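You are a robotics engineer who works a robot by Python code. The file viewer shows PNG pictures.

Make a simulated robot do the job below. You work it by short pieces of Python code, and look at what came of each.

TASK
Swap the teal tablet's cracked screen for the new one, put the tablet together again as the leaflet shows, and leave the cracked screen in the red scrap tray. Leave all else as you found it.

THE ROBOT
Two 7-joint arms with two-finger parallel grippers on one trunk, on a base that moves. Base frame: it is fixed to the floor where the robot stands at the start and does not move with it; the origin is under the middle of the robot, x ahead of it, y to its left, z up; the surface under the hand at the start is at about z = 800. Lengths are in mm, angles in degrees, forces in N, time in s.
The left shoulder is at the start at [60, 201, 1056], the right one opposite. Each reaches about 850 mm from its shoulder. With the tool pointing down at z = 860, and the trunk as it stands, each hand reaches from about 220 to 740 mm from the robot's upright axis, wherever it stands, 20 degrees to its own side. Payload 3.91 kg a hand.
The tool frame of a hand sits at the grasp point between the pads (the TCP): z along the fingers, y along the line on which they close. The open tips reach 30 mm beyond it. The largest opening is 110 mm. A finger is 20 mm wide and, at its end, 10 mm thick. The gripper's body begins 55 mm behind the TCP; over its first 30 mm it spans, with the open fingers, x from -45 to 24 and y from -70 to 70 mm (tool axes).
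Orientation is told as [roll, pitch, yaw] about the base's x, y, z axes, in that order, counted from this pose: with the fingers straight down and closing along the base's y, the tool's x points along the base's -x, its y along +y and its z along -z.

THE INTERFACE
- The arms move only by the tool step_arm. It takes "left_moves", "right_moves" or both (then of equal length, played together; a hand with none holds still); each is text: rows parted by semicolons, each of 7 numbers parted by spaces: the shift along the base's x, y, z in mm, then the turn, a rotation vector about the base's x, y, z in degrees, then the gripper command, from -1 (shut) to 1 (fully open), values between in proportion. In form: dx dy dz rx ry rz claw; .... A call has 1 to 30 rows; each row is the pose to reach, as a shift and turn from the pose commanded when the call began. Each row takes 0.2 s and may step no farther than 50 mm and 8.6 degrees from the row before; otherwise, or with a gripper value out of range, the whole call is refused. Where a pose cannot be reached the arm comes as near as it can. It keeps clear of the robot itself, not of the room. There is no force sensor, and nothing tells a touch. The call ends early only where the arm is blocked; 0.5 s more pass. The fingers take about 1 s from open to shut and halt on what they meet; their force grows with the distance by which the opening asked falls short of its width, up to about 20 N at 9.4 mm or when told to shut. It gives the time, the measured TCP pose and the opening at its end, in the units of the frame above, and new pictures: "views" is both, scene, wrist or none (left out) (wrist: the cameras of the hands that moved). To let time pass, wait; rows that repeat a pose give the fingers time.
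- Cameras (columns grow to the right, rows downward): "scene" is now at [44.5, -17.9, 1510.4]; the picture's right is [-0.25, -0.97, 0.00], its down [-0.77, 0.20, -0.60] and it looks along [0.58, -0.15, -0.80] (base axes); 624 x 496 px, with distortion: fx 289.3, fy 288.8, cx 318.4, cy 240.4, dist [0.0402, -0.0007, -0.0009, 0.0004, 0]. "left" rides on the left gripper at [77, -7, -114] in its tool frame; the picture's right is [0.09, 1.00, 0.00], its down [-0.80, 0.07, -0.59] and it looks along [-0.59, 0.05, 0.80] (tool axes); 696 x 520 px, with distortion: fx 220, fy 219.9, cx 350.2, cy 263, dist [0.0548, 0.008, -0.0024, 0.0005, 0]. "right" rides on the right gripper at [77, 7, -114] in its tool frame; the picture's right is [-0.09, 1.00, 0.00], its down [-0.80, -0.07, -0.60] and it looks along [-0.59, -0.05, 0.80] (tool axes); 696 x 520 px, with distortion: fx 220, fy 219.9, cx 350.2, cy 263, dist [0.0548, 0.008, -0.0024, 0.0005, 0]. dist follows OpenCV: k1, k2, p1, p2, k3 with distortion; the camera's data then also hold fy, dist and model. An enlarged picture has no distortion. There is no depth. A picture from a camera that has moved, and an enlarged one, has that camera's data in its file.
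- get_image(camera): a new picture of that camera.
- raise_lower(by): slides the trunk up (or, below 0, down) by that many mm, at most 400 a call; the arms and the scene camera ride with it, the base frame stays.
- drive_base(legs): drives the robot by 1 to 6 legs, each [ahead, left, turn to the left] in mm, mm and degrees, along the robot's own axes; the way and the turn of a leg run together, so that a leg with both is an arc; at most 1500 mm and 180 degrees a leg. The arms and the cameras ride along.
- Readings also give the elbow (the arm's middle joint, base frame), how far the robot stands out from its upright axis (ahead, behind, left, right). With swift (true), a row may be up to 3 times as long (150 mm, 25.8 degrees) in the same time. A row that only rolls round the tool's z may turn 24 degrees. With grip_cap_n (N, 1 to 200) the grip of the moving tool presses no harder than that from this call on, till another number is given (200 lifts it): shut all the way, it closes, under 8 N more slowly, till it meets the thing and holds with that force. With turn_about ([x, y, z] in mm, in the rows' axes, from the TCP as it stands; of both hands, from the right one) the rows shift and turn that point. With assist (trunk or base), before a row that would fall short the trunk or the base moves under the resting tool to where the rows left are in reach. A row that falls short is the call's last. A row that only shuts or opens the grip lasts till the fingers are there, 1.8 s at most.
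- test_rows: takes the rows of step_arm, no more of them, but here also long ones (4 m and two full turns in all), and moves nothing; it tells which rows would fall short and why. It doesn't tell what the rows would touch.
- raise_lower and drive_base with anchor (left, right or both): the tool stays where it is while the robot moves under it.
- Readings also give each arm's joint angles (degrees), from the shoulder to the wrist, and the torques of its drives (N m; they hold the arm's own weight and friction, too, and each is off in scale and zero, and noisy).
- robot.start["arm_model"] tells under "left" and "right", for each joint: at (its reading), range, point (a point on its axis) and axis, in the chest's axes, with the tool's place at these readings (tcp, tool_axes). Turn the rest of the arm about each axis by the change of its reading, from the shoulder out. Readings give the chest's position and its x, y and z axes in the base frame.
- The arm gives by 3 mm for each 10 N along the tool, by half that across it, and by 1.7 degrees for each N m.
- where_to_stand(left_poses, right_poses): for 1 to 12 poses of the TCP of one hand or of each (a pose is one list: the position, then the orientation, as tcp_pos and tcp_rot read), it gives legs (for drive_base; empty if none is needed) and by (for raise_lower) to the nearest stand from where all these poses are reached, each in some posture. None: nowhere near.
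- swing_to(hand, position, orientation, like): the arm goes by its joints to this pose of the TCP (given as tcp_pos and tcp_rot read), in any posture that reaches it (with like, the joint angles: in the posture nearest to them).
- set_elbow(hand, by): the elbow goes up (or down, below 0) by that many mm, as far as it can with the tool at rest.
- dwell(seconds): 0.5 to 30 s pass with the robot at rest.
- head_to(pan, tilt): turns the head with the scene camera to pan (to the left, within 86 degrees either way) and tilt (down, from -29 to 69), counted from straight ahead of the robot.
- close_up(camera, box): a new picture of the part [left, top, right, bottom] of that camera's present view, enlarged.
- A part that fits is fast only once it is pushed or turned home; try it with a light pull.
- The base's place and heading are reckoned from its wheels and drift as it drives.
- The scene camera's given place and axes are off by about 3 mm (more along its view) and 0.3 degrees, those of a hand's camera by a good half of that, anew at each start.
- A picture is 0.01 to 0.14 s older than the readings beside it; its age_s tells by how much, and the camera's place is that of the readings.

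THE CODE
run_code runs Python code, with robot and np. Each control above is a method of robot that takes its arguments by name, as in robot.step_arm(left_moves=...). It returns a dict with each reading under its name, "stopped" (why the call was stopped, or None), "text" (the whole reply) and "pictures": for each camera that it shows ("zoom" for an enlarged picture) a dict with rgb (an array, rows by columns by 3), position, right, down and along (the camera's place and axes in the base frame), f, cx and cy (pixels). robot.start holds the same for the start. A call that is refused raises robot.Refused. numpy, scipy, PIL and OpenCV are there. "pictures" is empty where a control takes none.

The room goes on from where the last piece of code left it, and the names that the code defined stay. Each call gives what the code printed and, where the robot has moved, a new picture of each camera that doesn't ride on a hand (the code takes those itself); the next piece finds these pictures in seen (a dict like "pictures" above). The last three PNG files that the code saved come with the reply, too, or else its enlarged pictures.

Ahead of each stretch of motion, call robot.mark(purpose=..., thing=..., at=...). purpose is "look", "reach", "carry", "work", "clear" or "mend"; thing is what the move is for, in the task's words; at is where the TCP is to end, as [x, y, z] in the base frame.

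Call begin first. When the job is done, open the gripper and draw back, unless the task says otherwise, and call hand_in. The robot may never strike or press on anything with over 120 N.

Request:
begin()

```text
The code runs in /workdir/runs/start0.
t: 0.0
left_tcp_pos: [467.0, 267.0, 980.8]
left_tcp_rot: [0.0, -0.1, 0.1]
left_width: 109.9
left_joint angles: [0.8, 24.3, -2.0, 97.2, -22.4, 59.5, 9.1]
left_joint torques: [-4.98, -11.06, 4.17, -5.71, 0.3, -0.07, 0.14]
left_elbow: [197.8, 308.0, 1344.8]
right_tcp_pos: [435.7, -89.9, 1020.9]
right_tcp_rot: [0.0, 0.0, -0.1]
right_width: 110.0
right_joint angles: [-35.0, 27.6, -15.3, 98.3, -13.1, 62.9, 27.7]
right_joint torques: [-5.41, -9.48, 1.06, -4.93, 0.05, 0.27, -0.06]
right_elbow: [187.0, -219.5, 1367.3]
trunk travel left (down, up): [-500.0, 90.0]
robot x, y, heading: [2.5, 3.3, -0.0]
stands out: [513.0, 287.0, 373.0, 297.0]
chest position: [1.7, 1.4, 1056.9]
chest axes: [[1.0, 0.0, -0.0019], [0.0, 1.0, -0.0004], [0.0019, 0.0004, 1.0]]
head pan, tilt: [-14.6, 53.1]
at 0 s; pictures: scene
```

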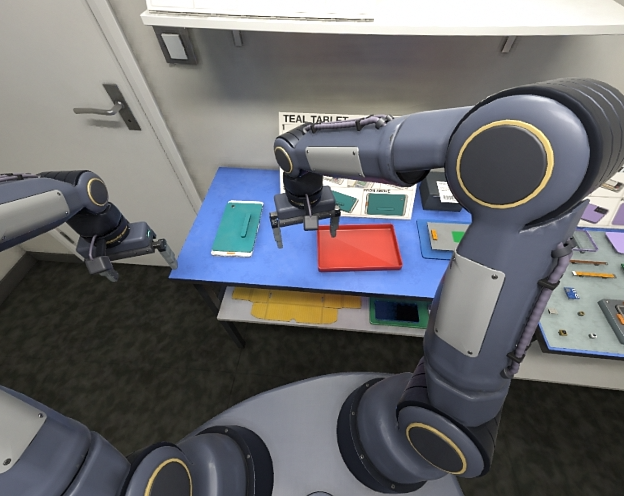

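```python
from PIL import Image
import json
def save(p,name,scale=1):
    im=Image.fromarray(p['rgb'])
    if scale!=1: im=im.resize((int(im.width*scale),int(im.height*scale)),Image.LANCZOS)
    im.save(name)
print(robot.start.keys())
print(robot.start['arm_model'])
r=robot.get_image(camera='right'); pr=r['pictures']['right']; save(pr,'r.png',1.5)
r=robot.get_image(camera='left'); pl=r['pictures']['left']; save(pl,'l.png',1.5)
print({k:v for k,v in pr.items() if k!='rgb'})
r=robot.close_up(camera='scene',box=[190,100,470,320]); z=r['pictures']['zoom']; save(z,'z.png')
print({k:v for k,v in z.items() if k!='rgb'}, z['rgb'].shape)
```

```text
dict_keys(['stopped', 'text', 't', 'left_tcp_pos', 'left_tcp_rot', 'left_width', 'left_joint angles', 'left_joint torques', 'left_elbow', 'right_tcp_pos', 'right_tcp_rot', 'right_width', 'right_joint angles', 'right_joint torques', 'right_elbow', 'trunk travel left (down, up)', 'robot x, y, heading', 'stands out', 'chest position', 'chest axes', 'head pan, tilt', 'pictures', 'arm_model'])
{'left': {'at': [0.78, 24.28, -2.0, 97.18, -22.44, 59.53, 9.06], 'range': [[-129.0, 129.0], [-84.0, 118.0], [-147.0, 147.0], [2.0, 152.0], [-164.0, 164.0], [-115.0, 115.0], [-172.0, 172.0]], 'point': [[58.3, 145.8, -150.8], [58.0, 200.9, 0.4], [99.6, 233.1, 87.1], [196.5, 308.2, 289.5], [281.6, 294.7, 239.1], [462.6, 266.0, 132.1], [462.8, 266.0, 62.1]], 'axis': [[-0.0017, 0.3425, 0.9395], [-0.013, 0.9394, -0.3425], [-0.4097, -0.3174, -0.8552], [-0.0447, 0.9434, -0.3287], [-0.8528, 0.1353, 0.5045], [0.1573, 0.9875, 0.001], [-0.0031, -0.0005, 1.0]], 'slides': [False, False, False, False, False, False, False], 'tcp': [463.2, 266.1, -72.9], 'tool_axes': [[-1.0, -0.0001, -0.0031], [-0.0001, 1.0, 0.0005], [0.0031, 0.0005, -1.0]]}, 'right': {'at': [-35.01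, 27.59, -15.33, 98.28, -13.13, 62.87, 27.72], 'range': [[-129.0, 129.0], [-84.0, 118.0], [-147.0, 147.0], [2.0, 152.0], [-164.0, 164.0], [-115.0, 115.0], [-172.0, 172.0]], 'point': [[58.3, -146.6, -150.9], [58.0, -201.9, 0.2], [96.3, -207.4, 94.0], [185.7, -220.4, 312.7], [264.5, -179.0, 267.4], [431.9, -91.1, 171.1], [432.1, -91.1, 101.1]], 'axis': [[0.0017, 0.3433, -0.9392], [-0.5742, 0.7693, 0.2801], [0.3776, -0.0547, 0.9244], [-0.3618, 0.9102, 0.2017], [0.7891, 0.4142, -0.4537], [-0.4651, 0.8853, -0.0007], [0.0027, 0.0006, -1.0]], 'slides': [False, False, False, False, False, False, False], 'tcp': [432.4, -91.0, -33.9], 'tool_axes': [[-1.0, 0.0, -0.0027], [0.0, 1.0, 0.0006], [0.0027, 0.0006, -1.0]]}}
{'position': array([ 359.8,  -84.8, 1133.9]), 'right': array([ 0.0889,  0.996 , -0.0013]), 'down': array([ 0.8015, -0.0708,  0.5938]), 'along': array([ 0.5914, -0.0539, -0.8046]), 'f': 220.0, 'cx': 350.2, 'cy': 263.0, 'fy': 219.9, 'dist': array([ 0.0548,  0.008 , -0.0024,  0.0005,  0.    ]), 'model': 'radial', 'age_s': 0.099}
{'position': array([  44.5,  -17.9, 1510.4]), 'right': array([-2.513e-01, -9.679e-01,  9.000e-04]), 'down': array([-0.7748,  0.2006, -0.5996]), 'along': array([ 0.5802, -0.1513, -0.8003]), 'f': 651.1, 'cx': 286.6, 'cy': 315.3, 'age_s': 0.087} (497, 624, 3)
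at 0 s; pictures: r.png, l.png, z.png
```

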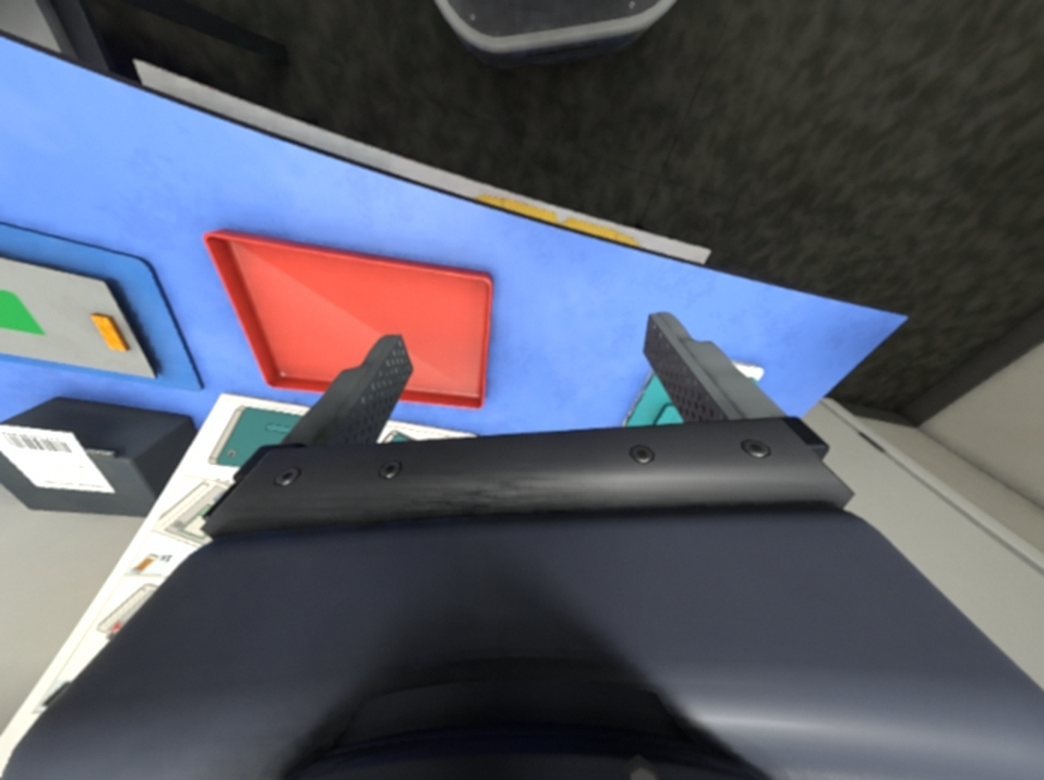

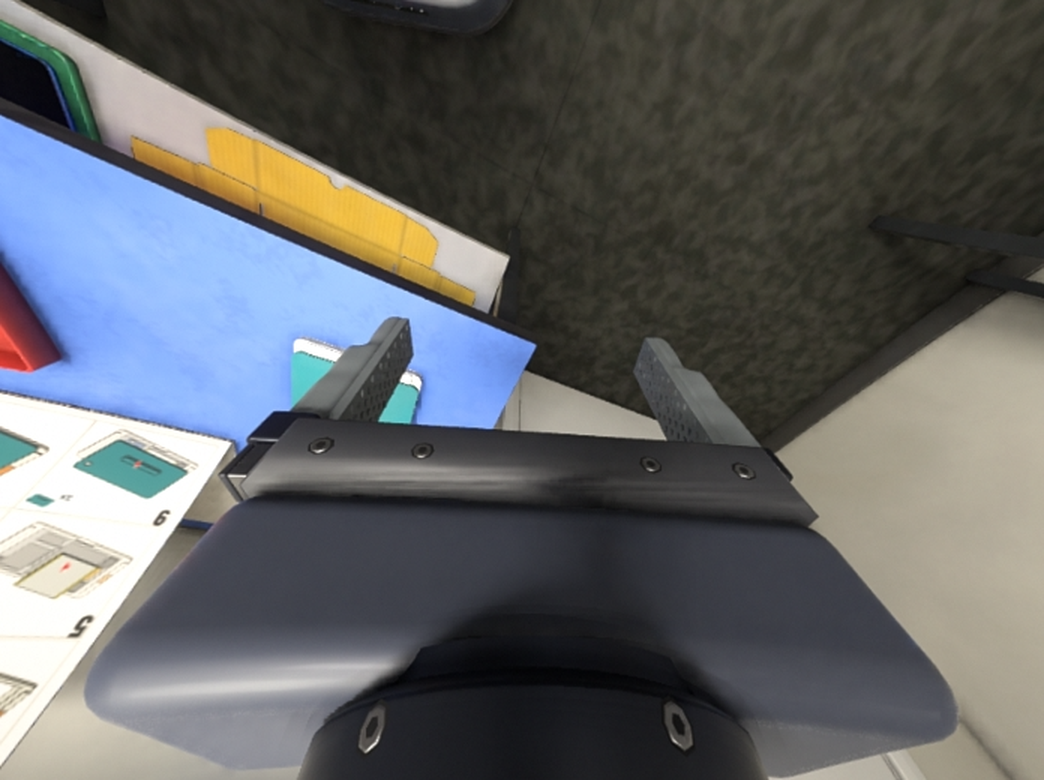

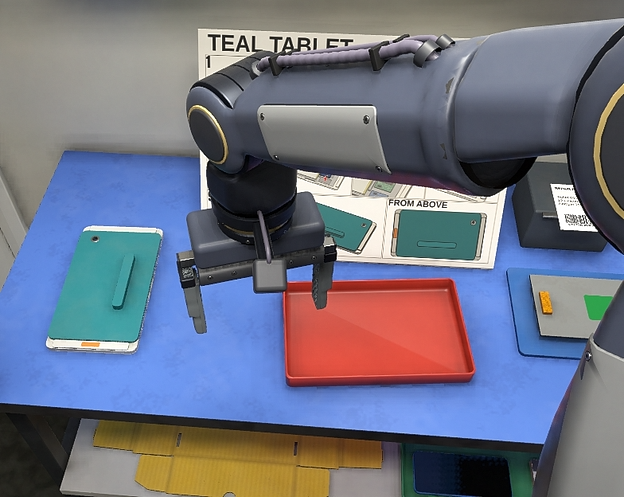

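```python
import cv2
def ray(p,u,v):
    fy=p.get('fy',p['f'])
    if 'dist' in p and p['dist'] is not None:
        K=np.array([[p['f'],0,p['cx']],[0,fy,p['cy']],[0,0,1.]])
        x,y=cv2.undistortPointsIter(np.array([[[u,v]]],float),K,np.array(p['dist'],float),None,None,(3,50,1e-9))[0,0]
    else:
        x,y=(u-p['cx'])/p['f'],(v-p['cy'])/fy
    d=np.array(p['along'])+x*np.array(p['right'])+y*np.array(p['down'])
    return np.array(p['position'],float),d/np.linalg.norm(d)
def onz(p,u,v,z=800):
    o,d=ray(p,u,v); return o+d*(z-o[2])/d[2]
def proj(p,X):
    X=np.atleast_2d(np.array(X,float))-p['position']
    c=np.stack([X@p['right'],X@p['down'],X@p['along']],1)
    x=c[:,0]/c[:,2];y=c[:,1]/c[:,2]
    if 'dist' in p and p['dist'] is not None:
        k1,k2,p1,p2,k3=p['dist'];r2=x*x+y*y;g=1+k1*r2+k2*r2**2+k3*r2**3
        x,y=x*g+2*p1*x*y+p2*(r2+2*x*x),y*g+p1*(r2+2*y*y)+2*p2*x*y
    return np.stack([p['f']*x+p['cx'],p.get('fy',p['f'])*y+p['cy']],1)
def tri(obs):
    A=np.zeros((3,3));b=np.zeros(3);R=[]
    for p,u,v in obs:
        o,d=ray(p,u,v);M=np.eye(3)-np.outer(d,d);A+=M;b+=M@o;R.append((o,M))
    X=np.linalg.solve(A,b)
    return X,[round(float(np.linalg.norm(M@(X-o))),2) for o,M in R]
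np.set_printoptions(precision=1,suppress=True)
s0=robot.start['pictures']['scene']
for n,(u,v) in dict(tabFL=(169,278),tabBL=(219,167),tabF=(430,298),tb1=(211,255),tb2=(252,257),tb3=(263,202),tb4=(229,200),tray1=(318,271),tray2=(402,269),tray3=(394,224),tray4=(318,225),leaf1=(411,219),mat1=(421,258),mat2=(417,220)).items():
    print(n,onz(s0,u,v))
print(tri([(s0,169,278),(pr,906/1.5,317/1.5),(pl,535/1.5,345/1.5)]))
for i,b in enumerate([[195,185,285,270],[400,150,500,270],[520,180,624,370]]):
    z=robot.close_up(camera='scene',box=b)['pictures']['zoom']; save(z,f'z{i}.png',1.5)
```

```text
tabFL [536.9 280.9 800. ]
tabBL [986.6 122.5 800. ]
tabF [ 300.  -390.7  800. ]
tb1 [586.5 167.1 800. ]
tb2 [549.3  51.8 800. ]
tb3 [764.8 -11.  800. ]
tb4 [802.6  99.6 800. ]
tray1 [ 454.4 -123.7  800. ]
tray2 [ 401.1 -357.   800. ]
tray3 [ 562.4 -402.5  800. ]
tray4 [ 619.5 -166.4  800. ]
leaf1 [ 568.2 -463.8  800. ]
mat1 [ 422. -426.  800.]
mat2 [ 559.4 -480.5  800. ]
(array([544.1, 284.5, 795.9]), [3.73, 1.81, 2.07])
at 0 s; pictures: z0.png, z1.png, z2.png
```

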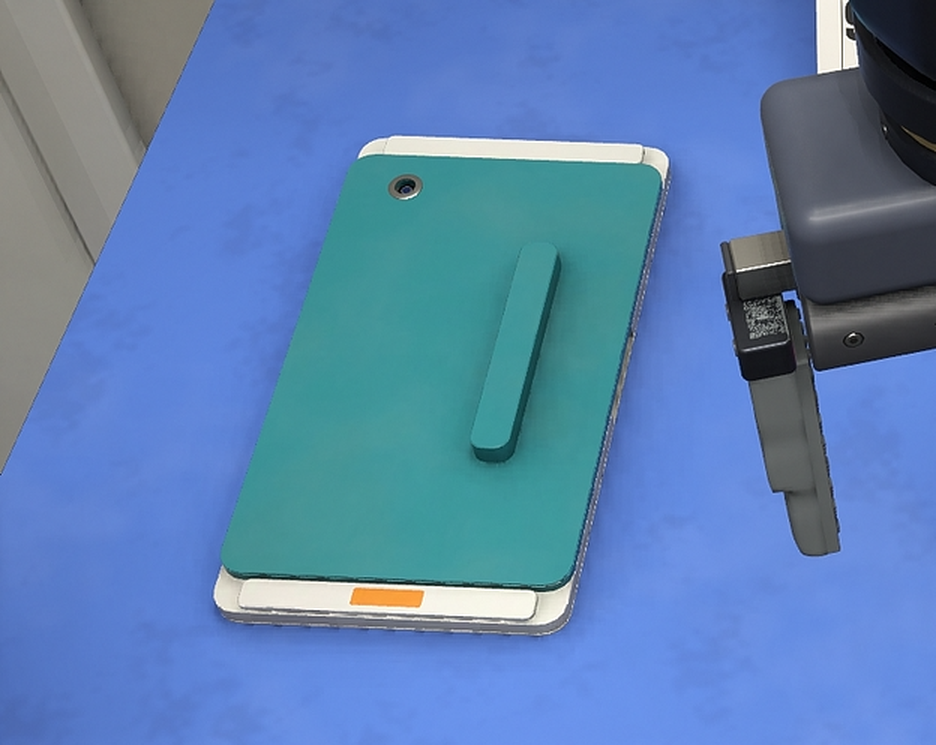

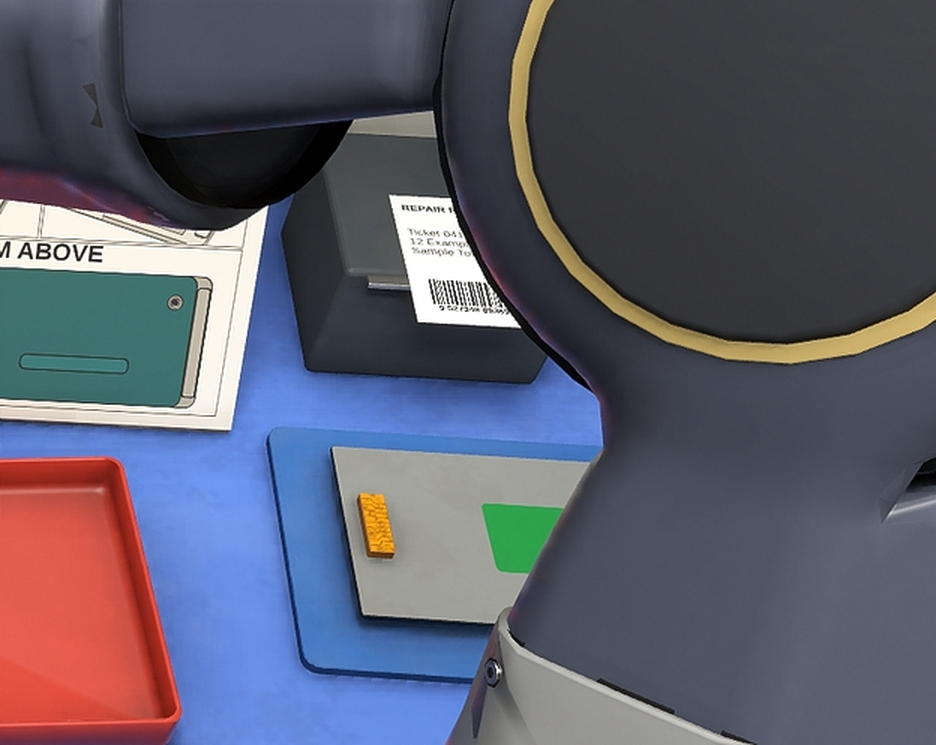

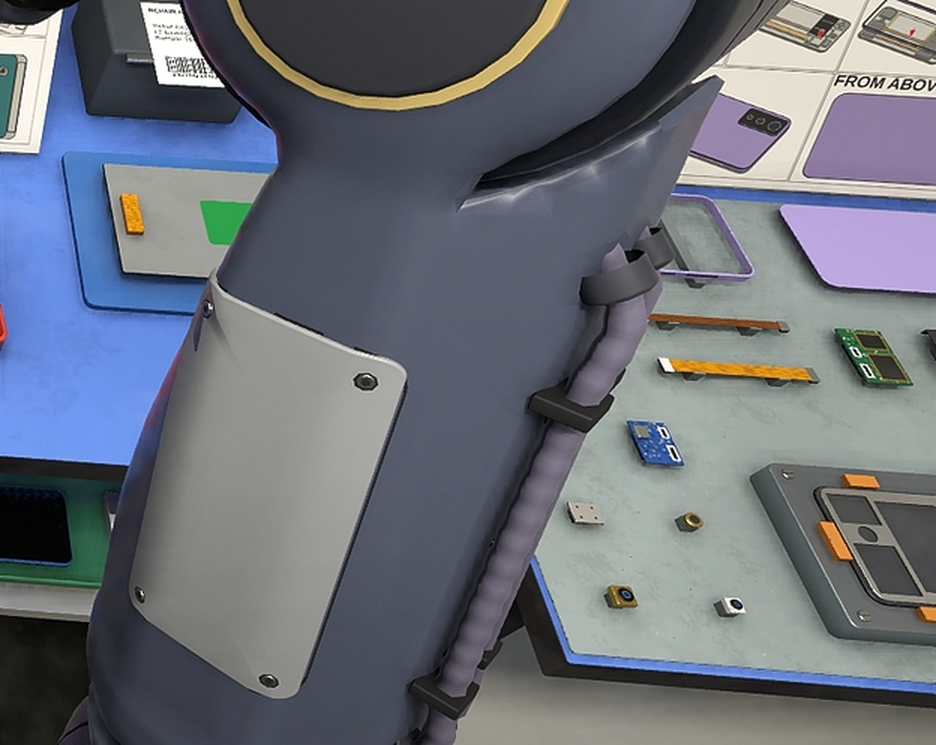

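```python
from scipy.spatial.transform import Rotation as Rot, Slerp
R0=np.diag([-1.,1,-1])
def Rof(rpy): return Rot.from_euler('xyz',rpy,degrees=True)
cmd={h:dict(p=np.array(robot.start[h+'_tcp_pos'],float),R=Rof(robot.start[h+'_tcp_rot']),g=1.0) for h in ('left','right')}
last=robot.start
def gw(w): return float(np.clip(w/55.-1,-1,1))
def plan(h,wps,step=40,astep=7.5):
    # wps: list of (pos, rpy or Rot or None, grip or None, nrows or None)
    p0,Rr0,g=cmd[h]['p'],cmd[h]['R'],cmd[h]['g']; p,R=p0.copy(),Rr0; rows=[]
    for w in wps:
        w=list(w)+[None]*(4-len(w))
        q=p if w[0] is None else np.array(w[0],float)
        Q=R if w[1] is None else (w[1] if isinstance(w[1],Rot) else Rof(w[1]))
        g2=g if w[2] is None else w[2]
        rv=(Q*R.inv()).as_rotvec()
        n=max(1,int(np.ceil(np.linalg.norm(q-p)/step)),int(np.ceil(np.degrees(np.linalg.norm(rv))/astep)),w[3] or 1)
        for i in range(1,n+1):
            t=i/n; Ri=Rot.from_rotvec(rv*t)*R
            rows.append(list(p+(q-p)*t-p0)+list((Ri*Rr0.inv()).as_rotvec(degrees=True))+[g+(g2-g)*t])
        p,R,g=q,Q,g2
    return rows,dict(p=p,R=R,g=g)
def txt(rows): return '; '.join(' '.join(f'{x:.3f}' for x in r) for r in rows)
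def show(r,hs=('left','right')):
    for h in hs: print(h,np.array(r[h+'_tcp_pos']),np.array(r[h+'_tcp_rot']),'w',r[h+'_width'],'cmd',cmd[h]['p'],'elb',r[h+'_elbow'],'\n  j',r[h+'_joint angles'],'tq',r[h+'_joint torques'])
    print('t',r['t'],'stopped',r['stopped'])
def go(left=None,right=None,step=40,astep=7.5,views='none',test=False,**kw):
    global last
    P={h:plan(h,w,step,astep) for h,w in (('left',left),('right',right)) if w is not None}
    n=max(len(v[0]) for v in P.values())
    a={h+'_moves':txt(v[0]+[v[0][-1]]*(n-len(v[0]))) for h,v in P.items()}
    if test:
        r=robot.test_rows(**a); print(r['text']); return r
    r=robot.step_arm(views=views,**a,**kw); last=r
    for h,v in P.items(): cmd[h]=v[1]
    show(r,P.keys())
    if r['stopped'] or 'short' in r['text']: print(r['text'])
    return r
go(right=[([330,-470,1020],[0,0,-19.4])],test=True)
print(robot.where_to_stand(left_poses=[[676,77,830,0,0,-19],[676,77,830,0,0,71],[510,-262,850,0,0,-19],[760,40,830,0,0,-19]],right_poses=[[450,-570,830,0,0,-19],[676,77,830,0,0,-19]])['text'])
```

```text
every row is in reach
legs: [[225.0, 75.0, 0.0], [0.0, 0.0, -15.0]]
by: 0.0
at 0 s; pictures: scene
```

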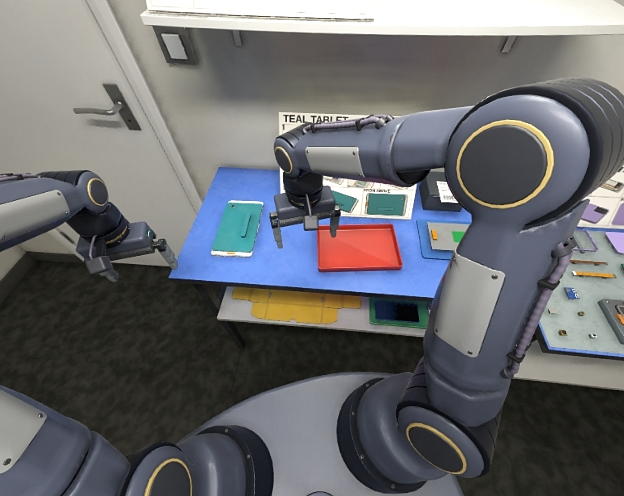

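```python
robot.mark(purpose='look',thing='leaflet',at=[320,-520,1000])
r=go(right=[([320,-520,1000],[0,0,-19.4])],step=45,views='both')
s1=r['pictures']['scene']; pr1=r['pictures']['right']; save(pr1,'r.png',1.5)
z=robot.close_up(camera='scene',box=[265,100,430,230])['pictures']['zoom']; save(z,'z.png',2)
```

```text
right [ 320.3 -519.  1000.3] [  0.1   0.2 -19.2] w 110.0 cmd [ 320. -520. 1000.] elb [126.3, -326.6, 1361.3] 
  j [10.6, 12.0, -39.0, 95.6, -6.7, 60.3, -26.2] tq [-3.94, -8.68, 0.24, -4.47, 0.0, 0.26, -0.02]
t 3.1 stopped None
at 3 s; pictures: scene, r.png, z.png
```

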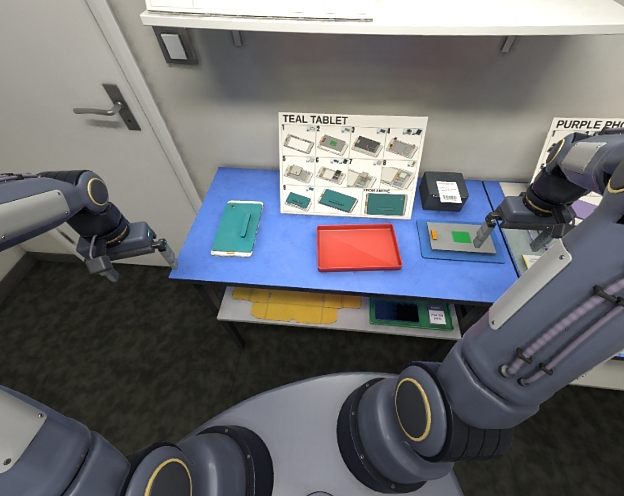

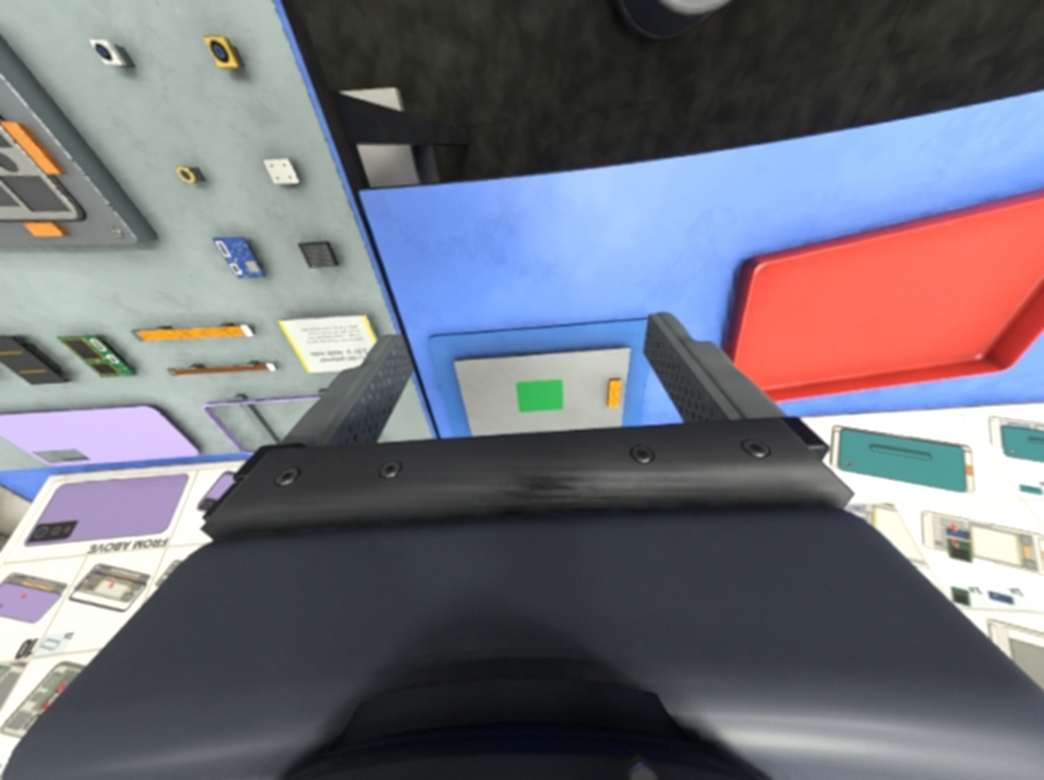

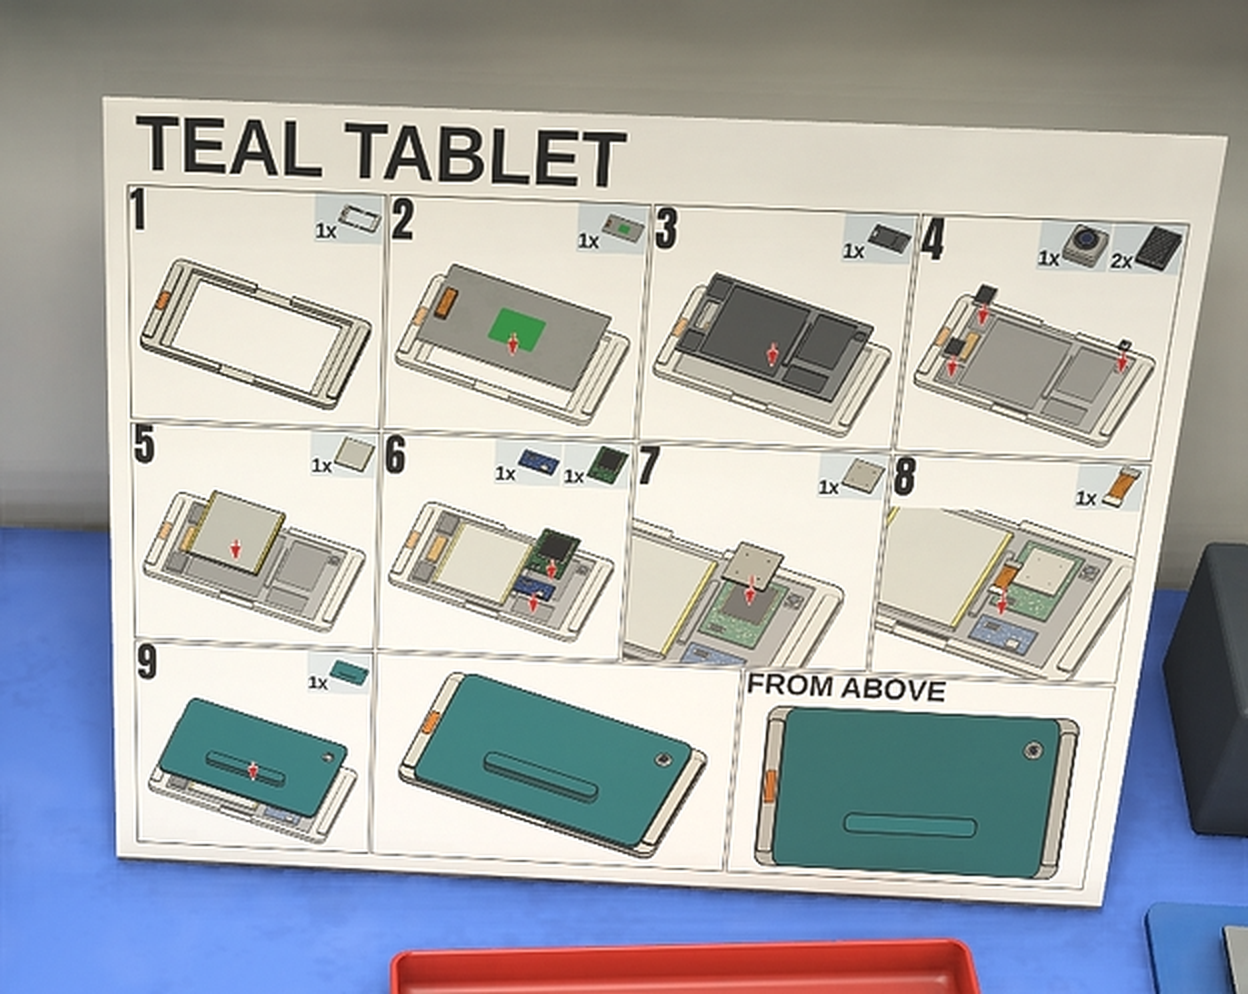

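```python
for i,b in enumerate([[278,122,355,160],[348,122,425,162],[278,152,355,190]]):
    z=robot.close_up(camera='scene',box=b)['pictures']['zoom']; print(z['f'],z['rgb'].shape); save(z,f'z{i}.png',2)
```

```text
2355.0 (497, 624, 3)
2367.4 (497, 624, 3)
2350.0 (497, 624, 3)
at 3 s; pictures: z0.png, z1.png, z2.png
```

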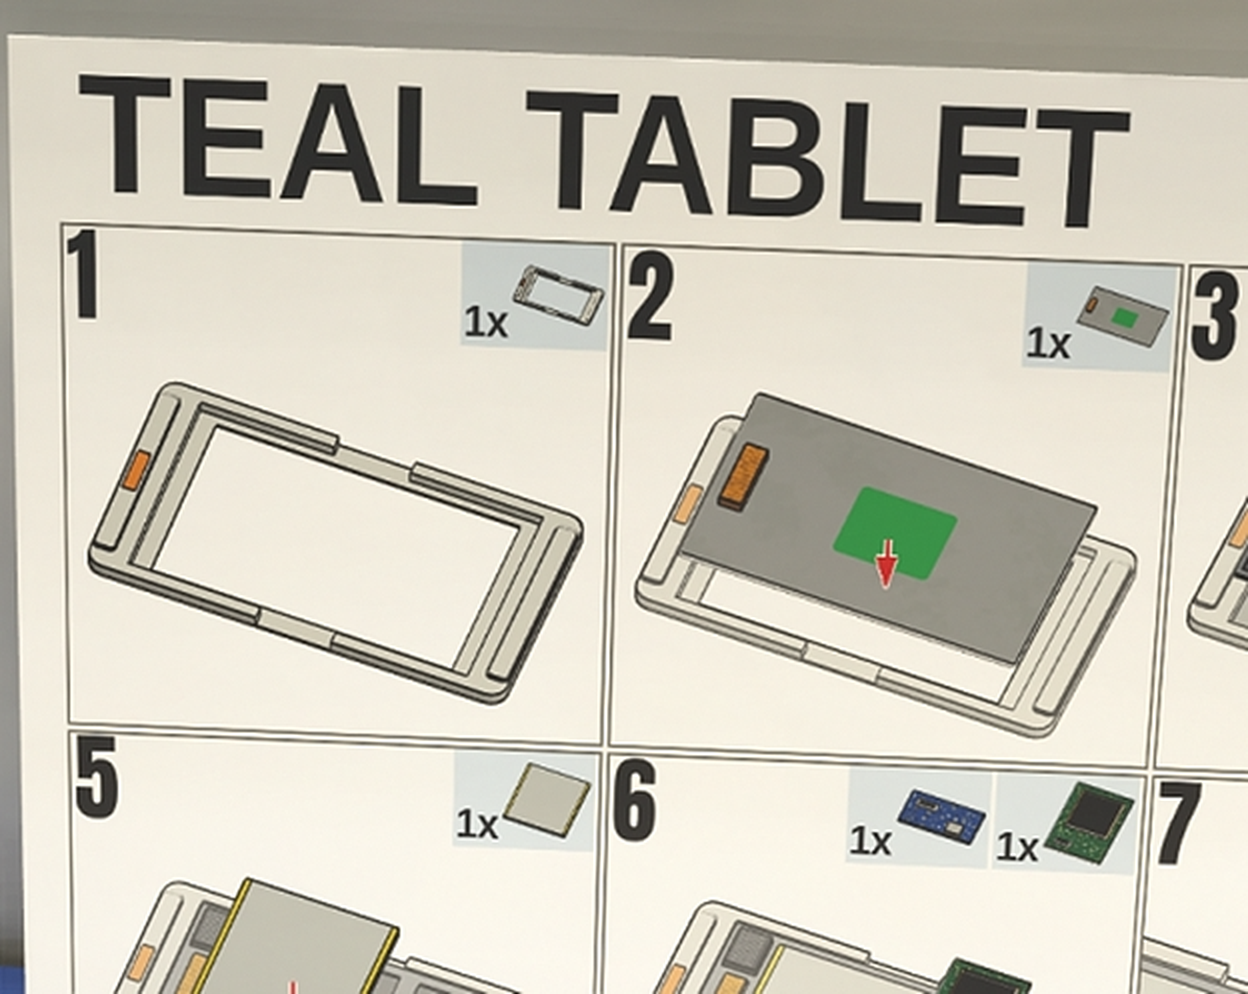

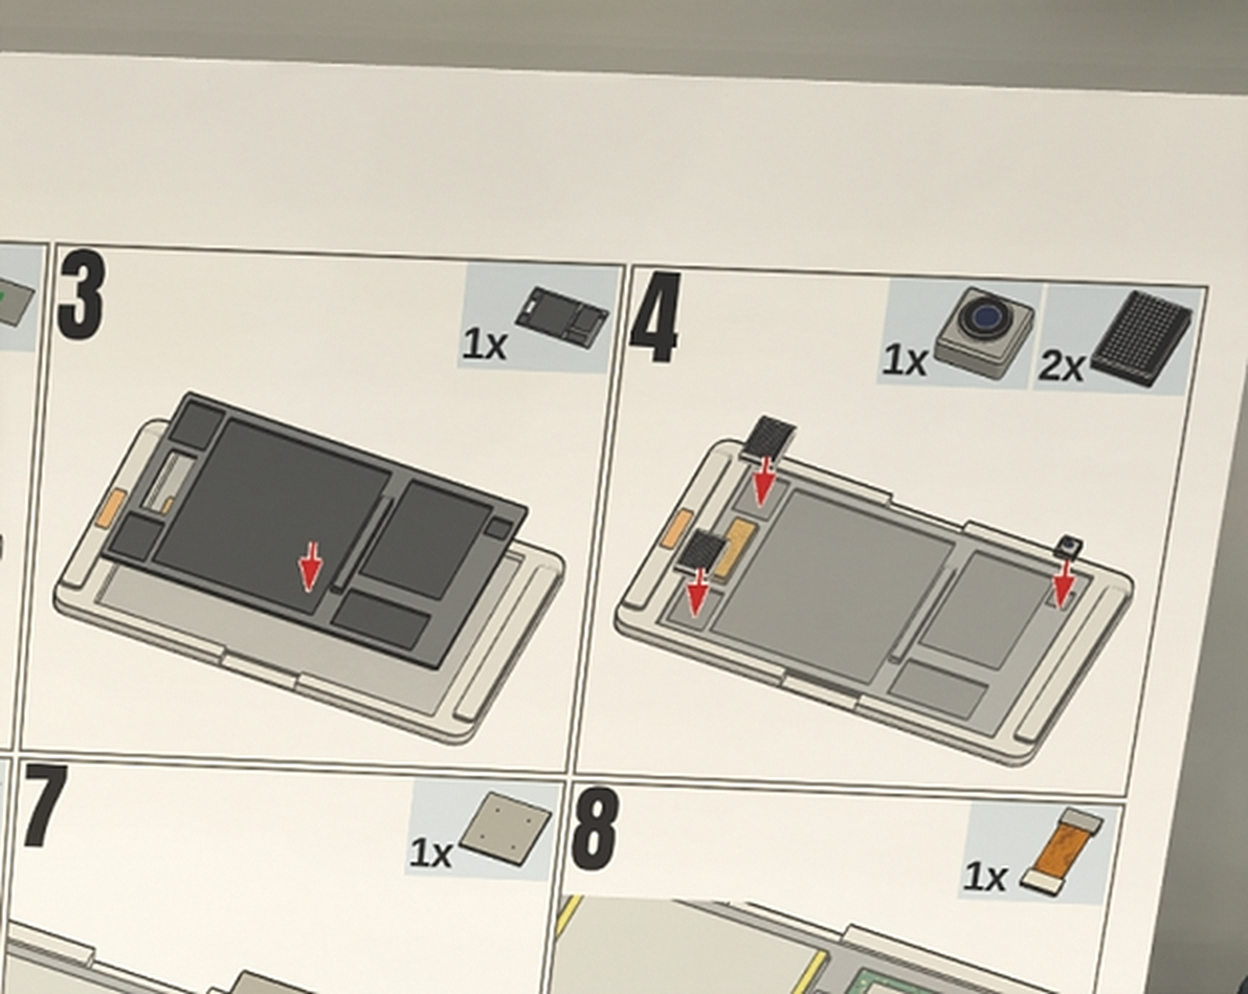

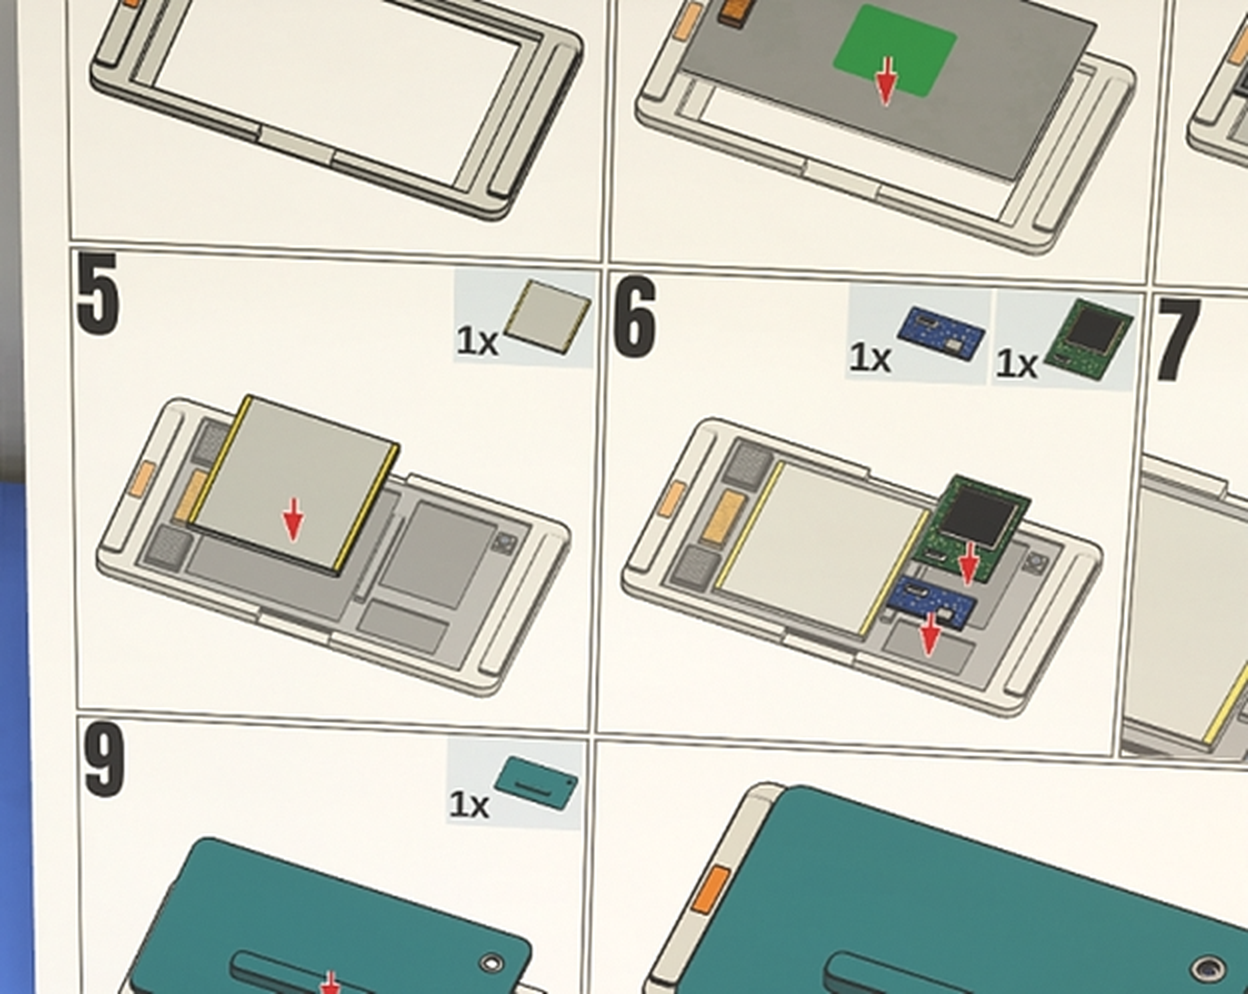

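```python
for i,b in enumerate([[345,155,422,193],[412,205,512,275],[365,290,460,335]]):
    z=robot.close_up(camera='scene',box=b)['pictures']['zoom']; print(z['f'],z['rgb'].shape); save(z,f'z{i}.png',2)
    if i==1: zns=z
```

```text
2362.4 (497, 624, 3)
1858.9 (497, 624, 3)
1926.0 (497, 624, 3)
at 3 s; pictures: z0.png, z1.png, z2.png
```

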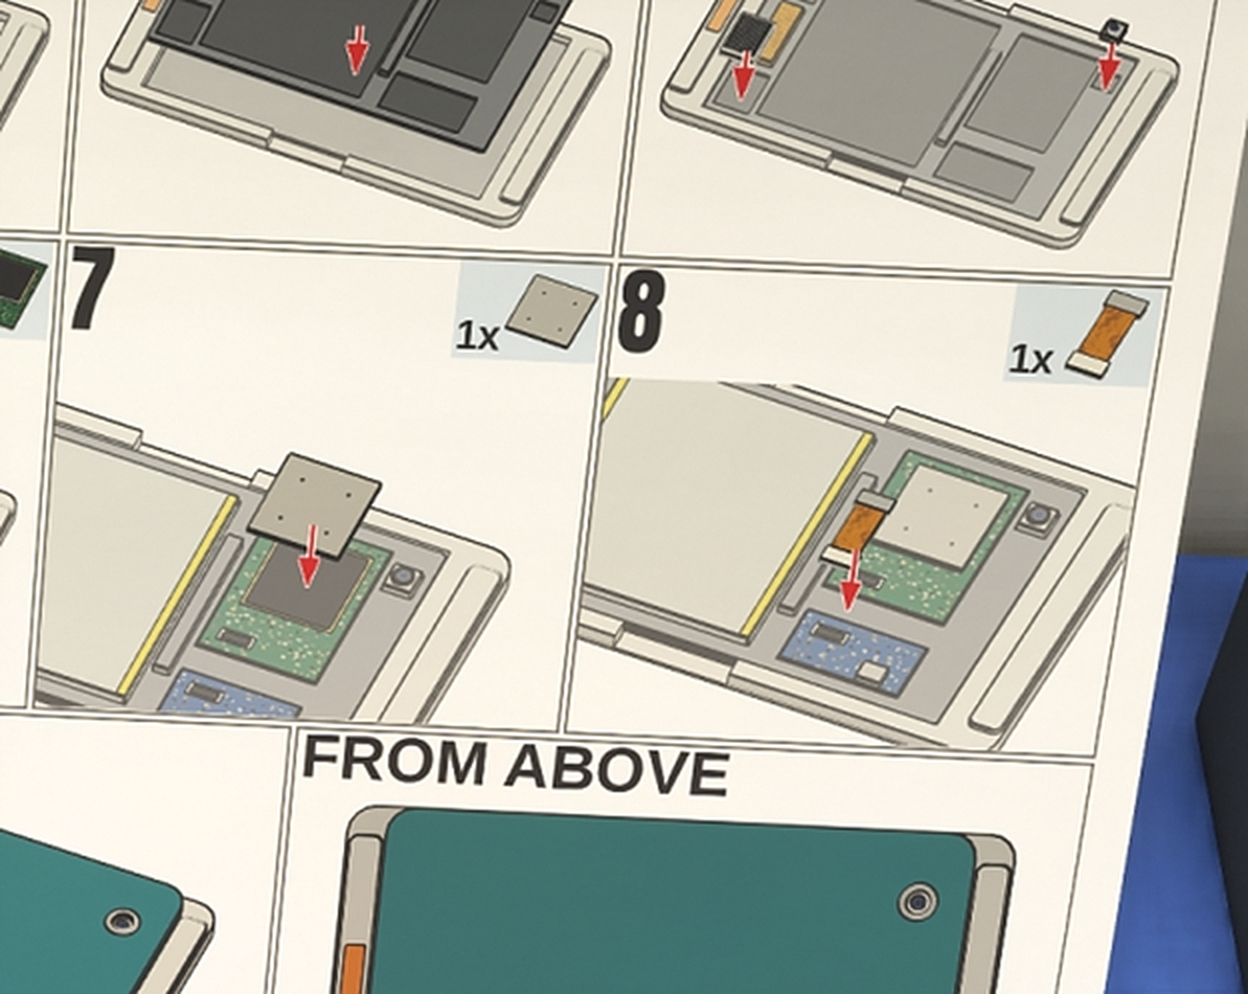

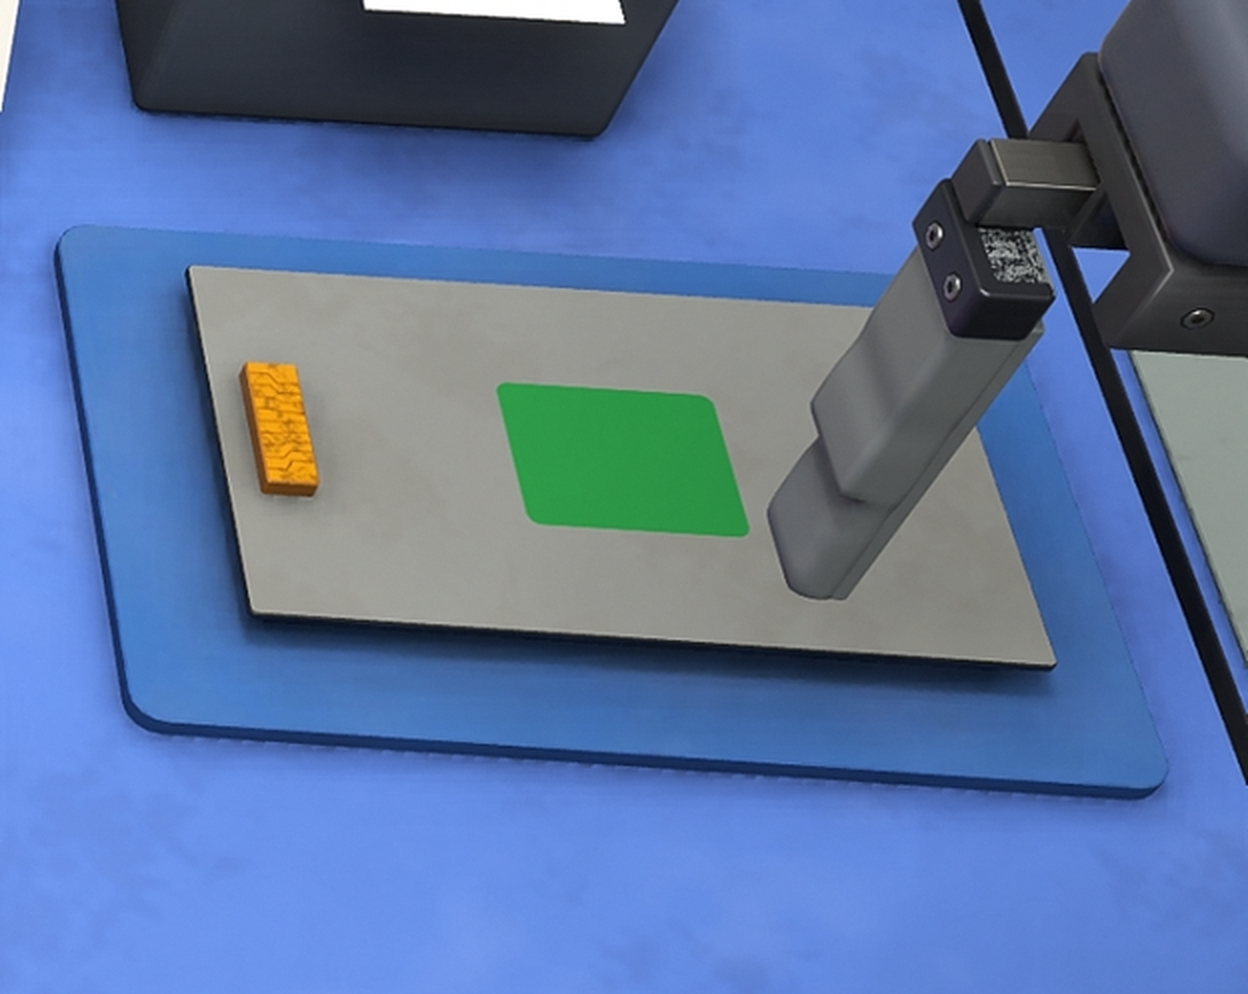

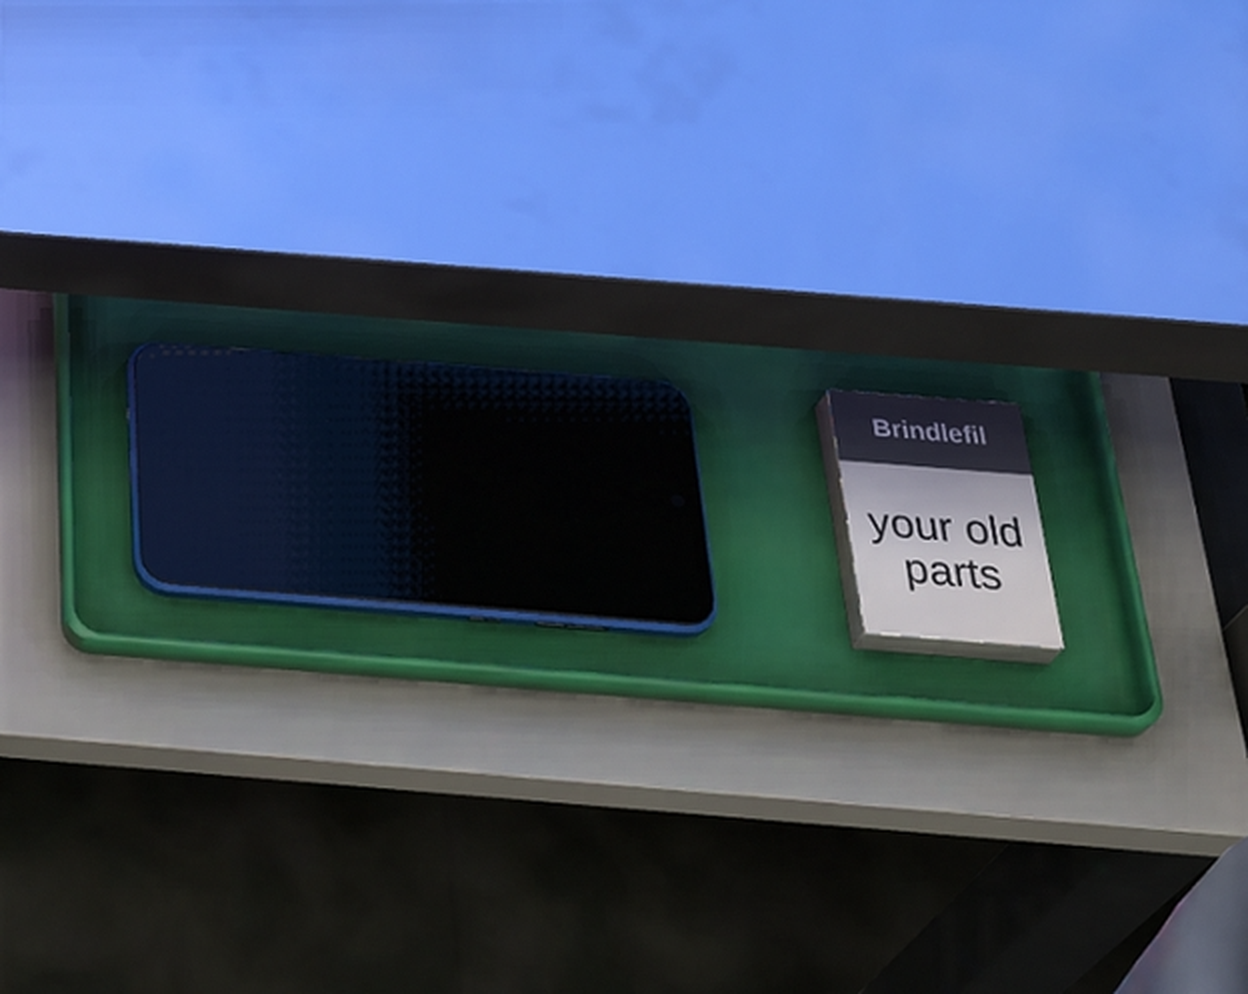

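```python
th=np.radians(-19.4); A=np.array([np.cos(th),np.sin(th),0]); B=np.array([-np.sin(th),np.cos(th),0])
def ab(p): return np.array([p@A,p@B,p[2]])
def xy(a,b,z): return A*a+B*b+np.array([0,0,z])
X,e=tri([(s0,218,319),(pr,710/1.5,250/1.5),(pl,508/1.5,258/1.5)]); print('shelf corner',X,ab(X),e)
for z in (100,200,300,400):
    print(z,'scene',[onz(s1,u,v,z)[:2] for u,v in [(360,373),(300,381),(240,403)]],'wr',[onz(pr,u/1.5,v/1.5,z)[:2] for u,v in [(490,52),(560,42),(640,22)]])
for n,(u,v) in dict(FL=(169,278),FR=(492,302),F2=(330,290),BL=(219,167),leafL=(281,214),leafR=(411,219)).items(): print(n,ab(onz(s1,u,v)))
for zz in (805,810,815):
    print(zz,[ab(onz(zns,u/2,v/2,zz)) for u,v in [(190,267),(252,611),(1056,664)]])
X,e=tri([(zns,252/2,611/2),(pr1,630/1.5,348/1.5)]);print(ab(X),e)
X,e=tri([(zns,1056/2,664/2),(pr1,454/1.5,361/1.5)]);print(ab(X),e)
```

```text
shelf corner [551.2 244.3 453.9] [438.7 413.5 453.9] [4.86, 3.22, 2.92]
100 scene [array([ 296. , -278.1]), array([331.7,  -9.4]), array([314.4, 254.4])] wr [array([ 211.9, -148.8]), array([211.8,  -0.2]), array([203.8, 161.7])]
200 scene [array([ 278.2, -259.7]), array([311.3, -10.1]), array([295.2, 235. ])] wr [array([ 226.2, -142.6]), array([226.2,  -8.4]), array([218.9, 137.8])]
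300 scene [array([ 260.3, -241.4]), array([290.9, -10.8]), array([276.1, 215.6])] wr [array([ 240.5, -136.4]), array([240.5, -16.6]), array([234., 114.])]
400 scene [array([ 242.4, -223. ]), array([270.5, -11.5]), array([256.9, 196.2])] wr [array([ 254.8, -130.2]), array([254.8, -24.7]), array([249.1,  90.2])]
FL [413.3 442.7 800. ]
FR [ 415.7 -426.9  800. ]
F2 [412.9  -4.2 800. ]
BL [890.4 442.7 800. ]
leafL [676.3 173.3 800. ]
leafR [ 689.8 -249.5  800. ]
805 [array([ 676.2, -296.5,  805. ]), array([ 571.2, -296.3,  805. ]), array([ 571.7, -478. ,  805. ])]
810 [array([ 671.8, -294.4,  810. ]), array([ 567.5, -294.3,  810. ]), array([ 568. , -474.7,  810. ])]
815 [array([ 667.3, -292.3,  815. ]), array([ 563.8, -292.2,  815. ]), array([ 564.2, -471.3,  815. ])]
[ 561.  -288.8  823.4] [2.85, 2.85]
[ 560.1 -464.4  824.6] [2.68, 2.68]
at 3 s; pictures: none, as the robot has not moved
```

```python
from scipy.optimize import least_squares
AM=robot.start['arm_model']
def fk(h,q,cp,cR):
    m=AM[h]; R=np.eye(3); t=np.zeros(3); pts=[]
    for i in range(7):
        ax=np.array(m['axis'][i]); ax/=np.linalg.norm(ax); pt=np.array(m['point'][i])
        pts.append(R@pt+t)
        Ri=Rot.from_rotvec(ax*np.radians(q[i]-m['at'][i])).as_matrix()
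        t=R@(pt-Ri@pt)+t; R=R@Ri
    tcp=R@np.array(m['tcp'])+t; T=R@np.array(m['tool_axes']).T
    return cp+cR@tcp, cR@T, [cp+cR@p for p in pts]
def ik(h,p,rpy,cp,cR,q0):
    T=(rpy if isinstance(rpy,Rot) else Rof(rpy)).as_matrix()@R0; rg=np.array(AM[h]['range']); q0=np.array(q0,float)
    def f(q):
        a,b,_=fk(h,q,cp,cR); return np.r_[a-p,Rot.from_matrix(b@T.T).as_rotvec(degrees=True)*3,(q-q0)*0.01]
    s=least_squares(f,np.clip(q0,rg[:,0]+4,rg[:,1]-4),bounds=(rg[:,0]+3,rg[:,1]-3)); return s.x,np.linalg.norm(s.fun[:6]),fk(h,s.x,cp,cR)[2][3]
cR=Rot.from_euler('z',-19.4,degrees=True).as_matrix()
for (sa,sb) in [(110,150),(110,110)]:
    cp=xy(sa,sb,1057)
    print('stand',sa,sb)
    for h,a,b,z,rpy in [('left',612,285,840,[0,0,-17]),('left',612,140,830,[0,0,-17]),('left',800,300,830,[0,0,73]),('right',612,298,830,[0,0,-17]),('right',612,298,950,[0,0,-17]),('right',620,-385,835,[0,0,-109]),('right',620,-385,950,[0,0,-109]),('right',570,-77,840,[0,0,-109]),('right',500,298,840,[35,-20,-17])]:
        q,e,el=ik(h,xy(a,b,z),rpy,cp,cR,last[h+'_joint angles']); print(h,a,b,z,rpy,q,round(e,1),ab(el))
```

```text
stand 110 150
left 612 285 840 [0, 0, -17] [-11.1  50.6  -5.3  92.7 -23.8  42.1  28.5] 0.0 [ 424.1  377.1 1276.4]
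left 612 140 830 [0, 0, -17] [-25.8  62.2  -4.1  81.7 -20.4  46.3  41.6] 0.0 [ 437.   282.5 1250.4]
left 800 300 830 [0, 0, 73] [ -5.5  81.6  -9.   25.2 -11.5  75.1  99.6] 0.0 [ 500.8  337.8 1115.1]
right 612 298 830 [0, 0, -17] [-46.1  78.2 -21.4  59.1   6.6  57.1  32.4] 0.0 [ 397.1  148.4 1204.6]
right 612 298 950 [0, 0, -17] [-48.9  67.8 -22.   56.2   4.9  70.6  33.4] 0.0 [ 373.4  125.8 1258.6]
right 620 -385 835 [0, 0, -109] [ 17.1  56.4 -39.4  60.5  19.   58.1  43.4] 0.0 [ 436.8 -193.9 1205.1]
right 620 -385 950 [0, 0, -109] [ 12.4  46.6 -42.   57.5  14.7  70.8  45.8] 0.0 [ 407.3 -181.2 1257.9]
right 570 -77 840 [0, 0, -109] [-30.5  53.6 -48.8 103.5  29.3  37.2  62.5] 0.0 [ 402.     9.  1293.5]
right 500 298 840 [35, -20, -17] [-24.8  60.2  12.  111.4  14.  -12.8   3.2] 0.0 [ 433.9    6.  1257.8]
stand 110 110
left 612 285 840 [0, 0, -17] [ -6.3  48.5  -5.4  93.7 -24.4  41.7  24. ] 0.0 [ 419.1  361.4 1278. ]
left 612 140 830 [0, 0, -17] [-22.1  59.   -4.7  85.9 -21.4  44.2  38.5] 0.0 [ 436.2  268.  1258.7]
left 800 300 830 [0, 0, 73] [ -2.3  79.7  -9.5  26.7 -11.1  74.3  96. ] 0.0 [ 500.2  319.1 1119.4]
right 612 298 830 [0, 0, -17] [-47.4  83.3 -20.9  49.2   6.9  62.4  35.9] 0.0 [ 395.   126.6 1179.7]
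right 612 298 950 [0, 0, -17] [-49.9  73.6 -21.6  45.8   5.9  75.7  36.4] 0.0 [ 376.6  108.3 1232.4]
right 620 -385 835 [0, 0, -109] [ 11.   54.8 -41.1  68.   19.8  54.2  45.2] 0.0 [ 439.  -208.1 1222.5]
right 620 -385 950 [0, 0, -109] [  5.5  44.5 -44.2  65.3  14.4  67.1  48.5] 0.0 [ 403.4 -196.1 1276.4]
right 570 -77 840 [0, 0, -109] [-35.6  55.6 -48.3 103.6  30.5  37.5  67.2] 0.0 [ 394.4   -4.9 1292.7]
right 500 298 840 [35, -20, -17] [-31.9  63.    9.6 105.7  18.3 -10.9   4.4] 0.0 [ 423.5    4.9 1256.3]
at 3 s; pictures: none, as the robot has not moved
```

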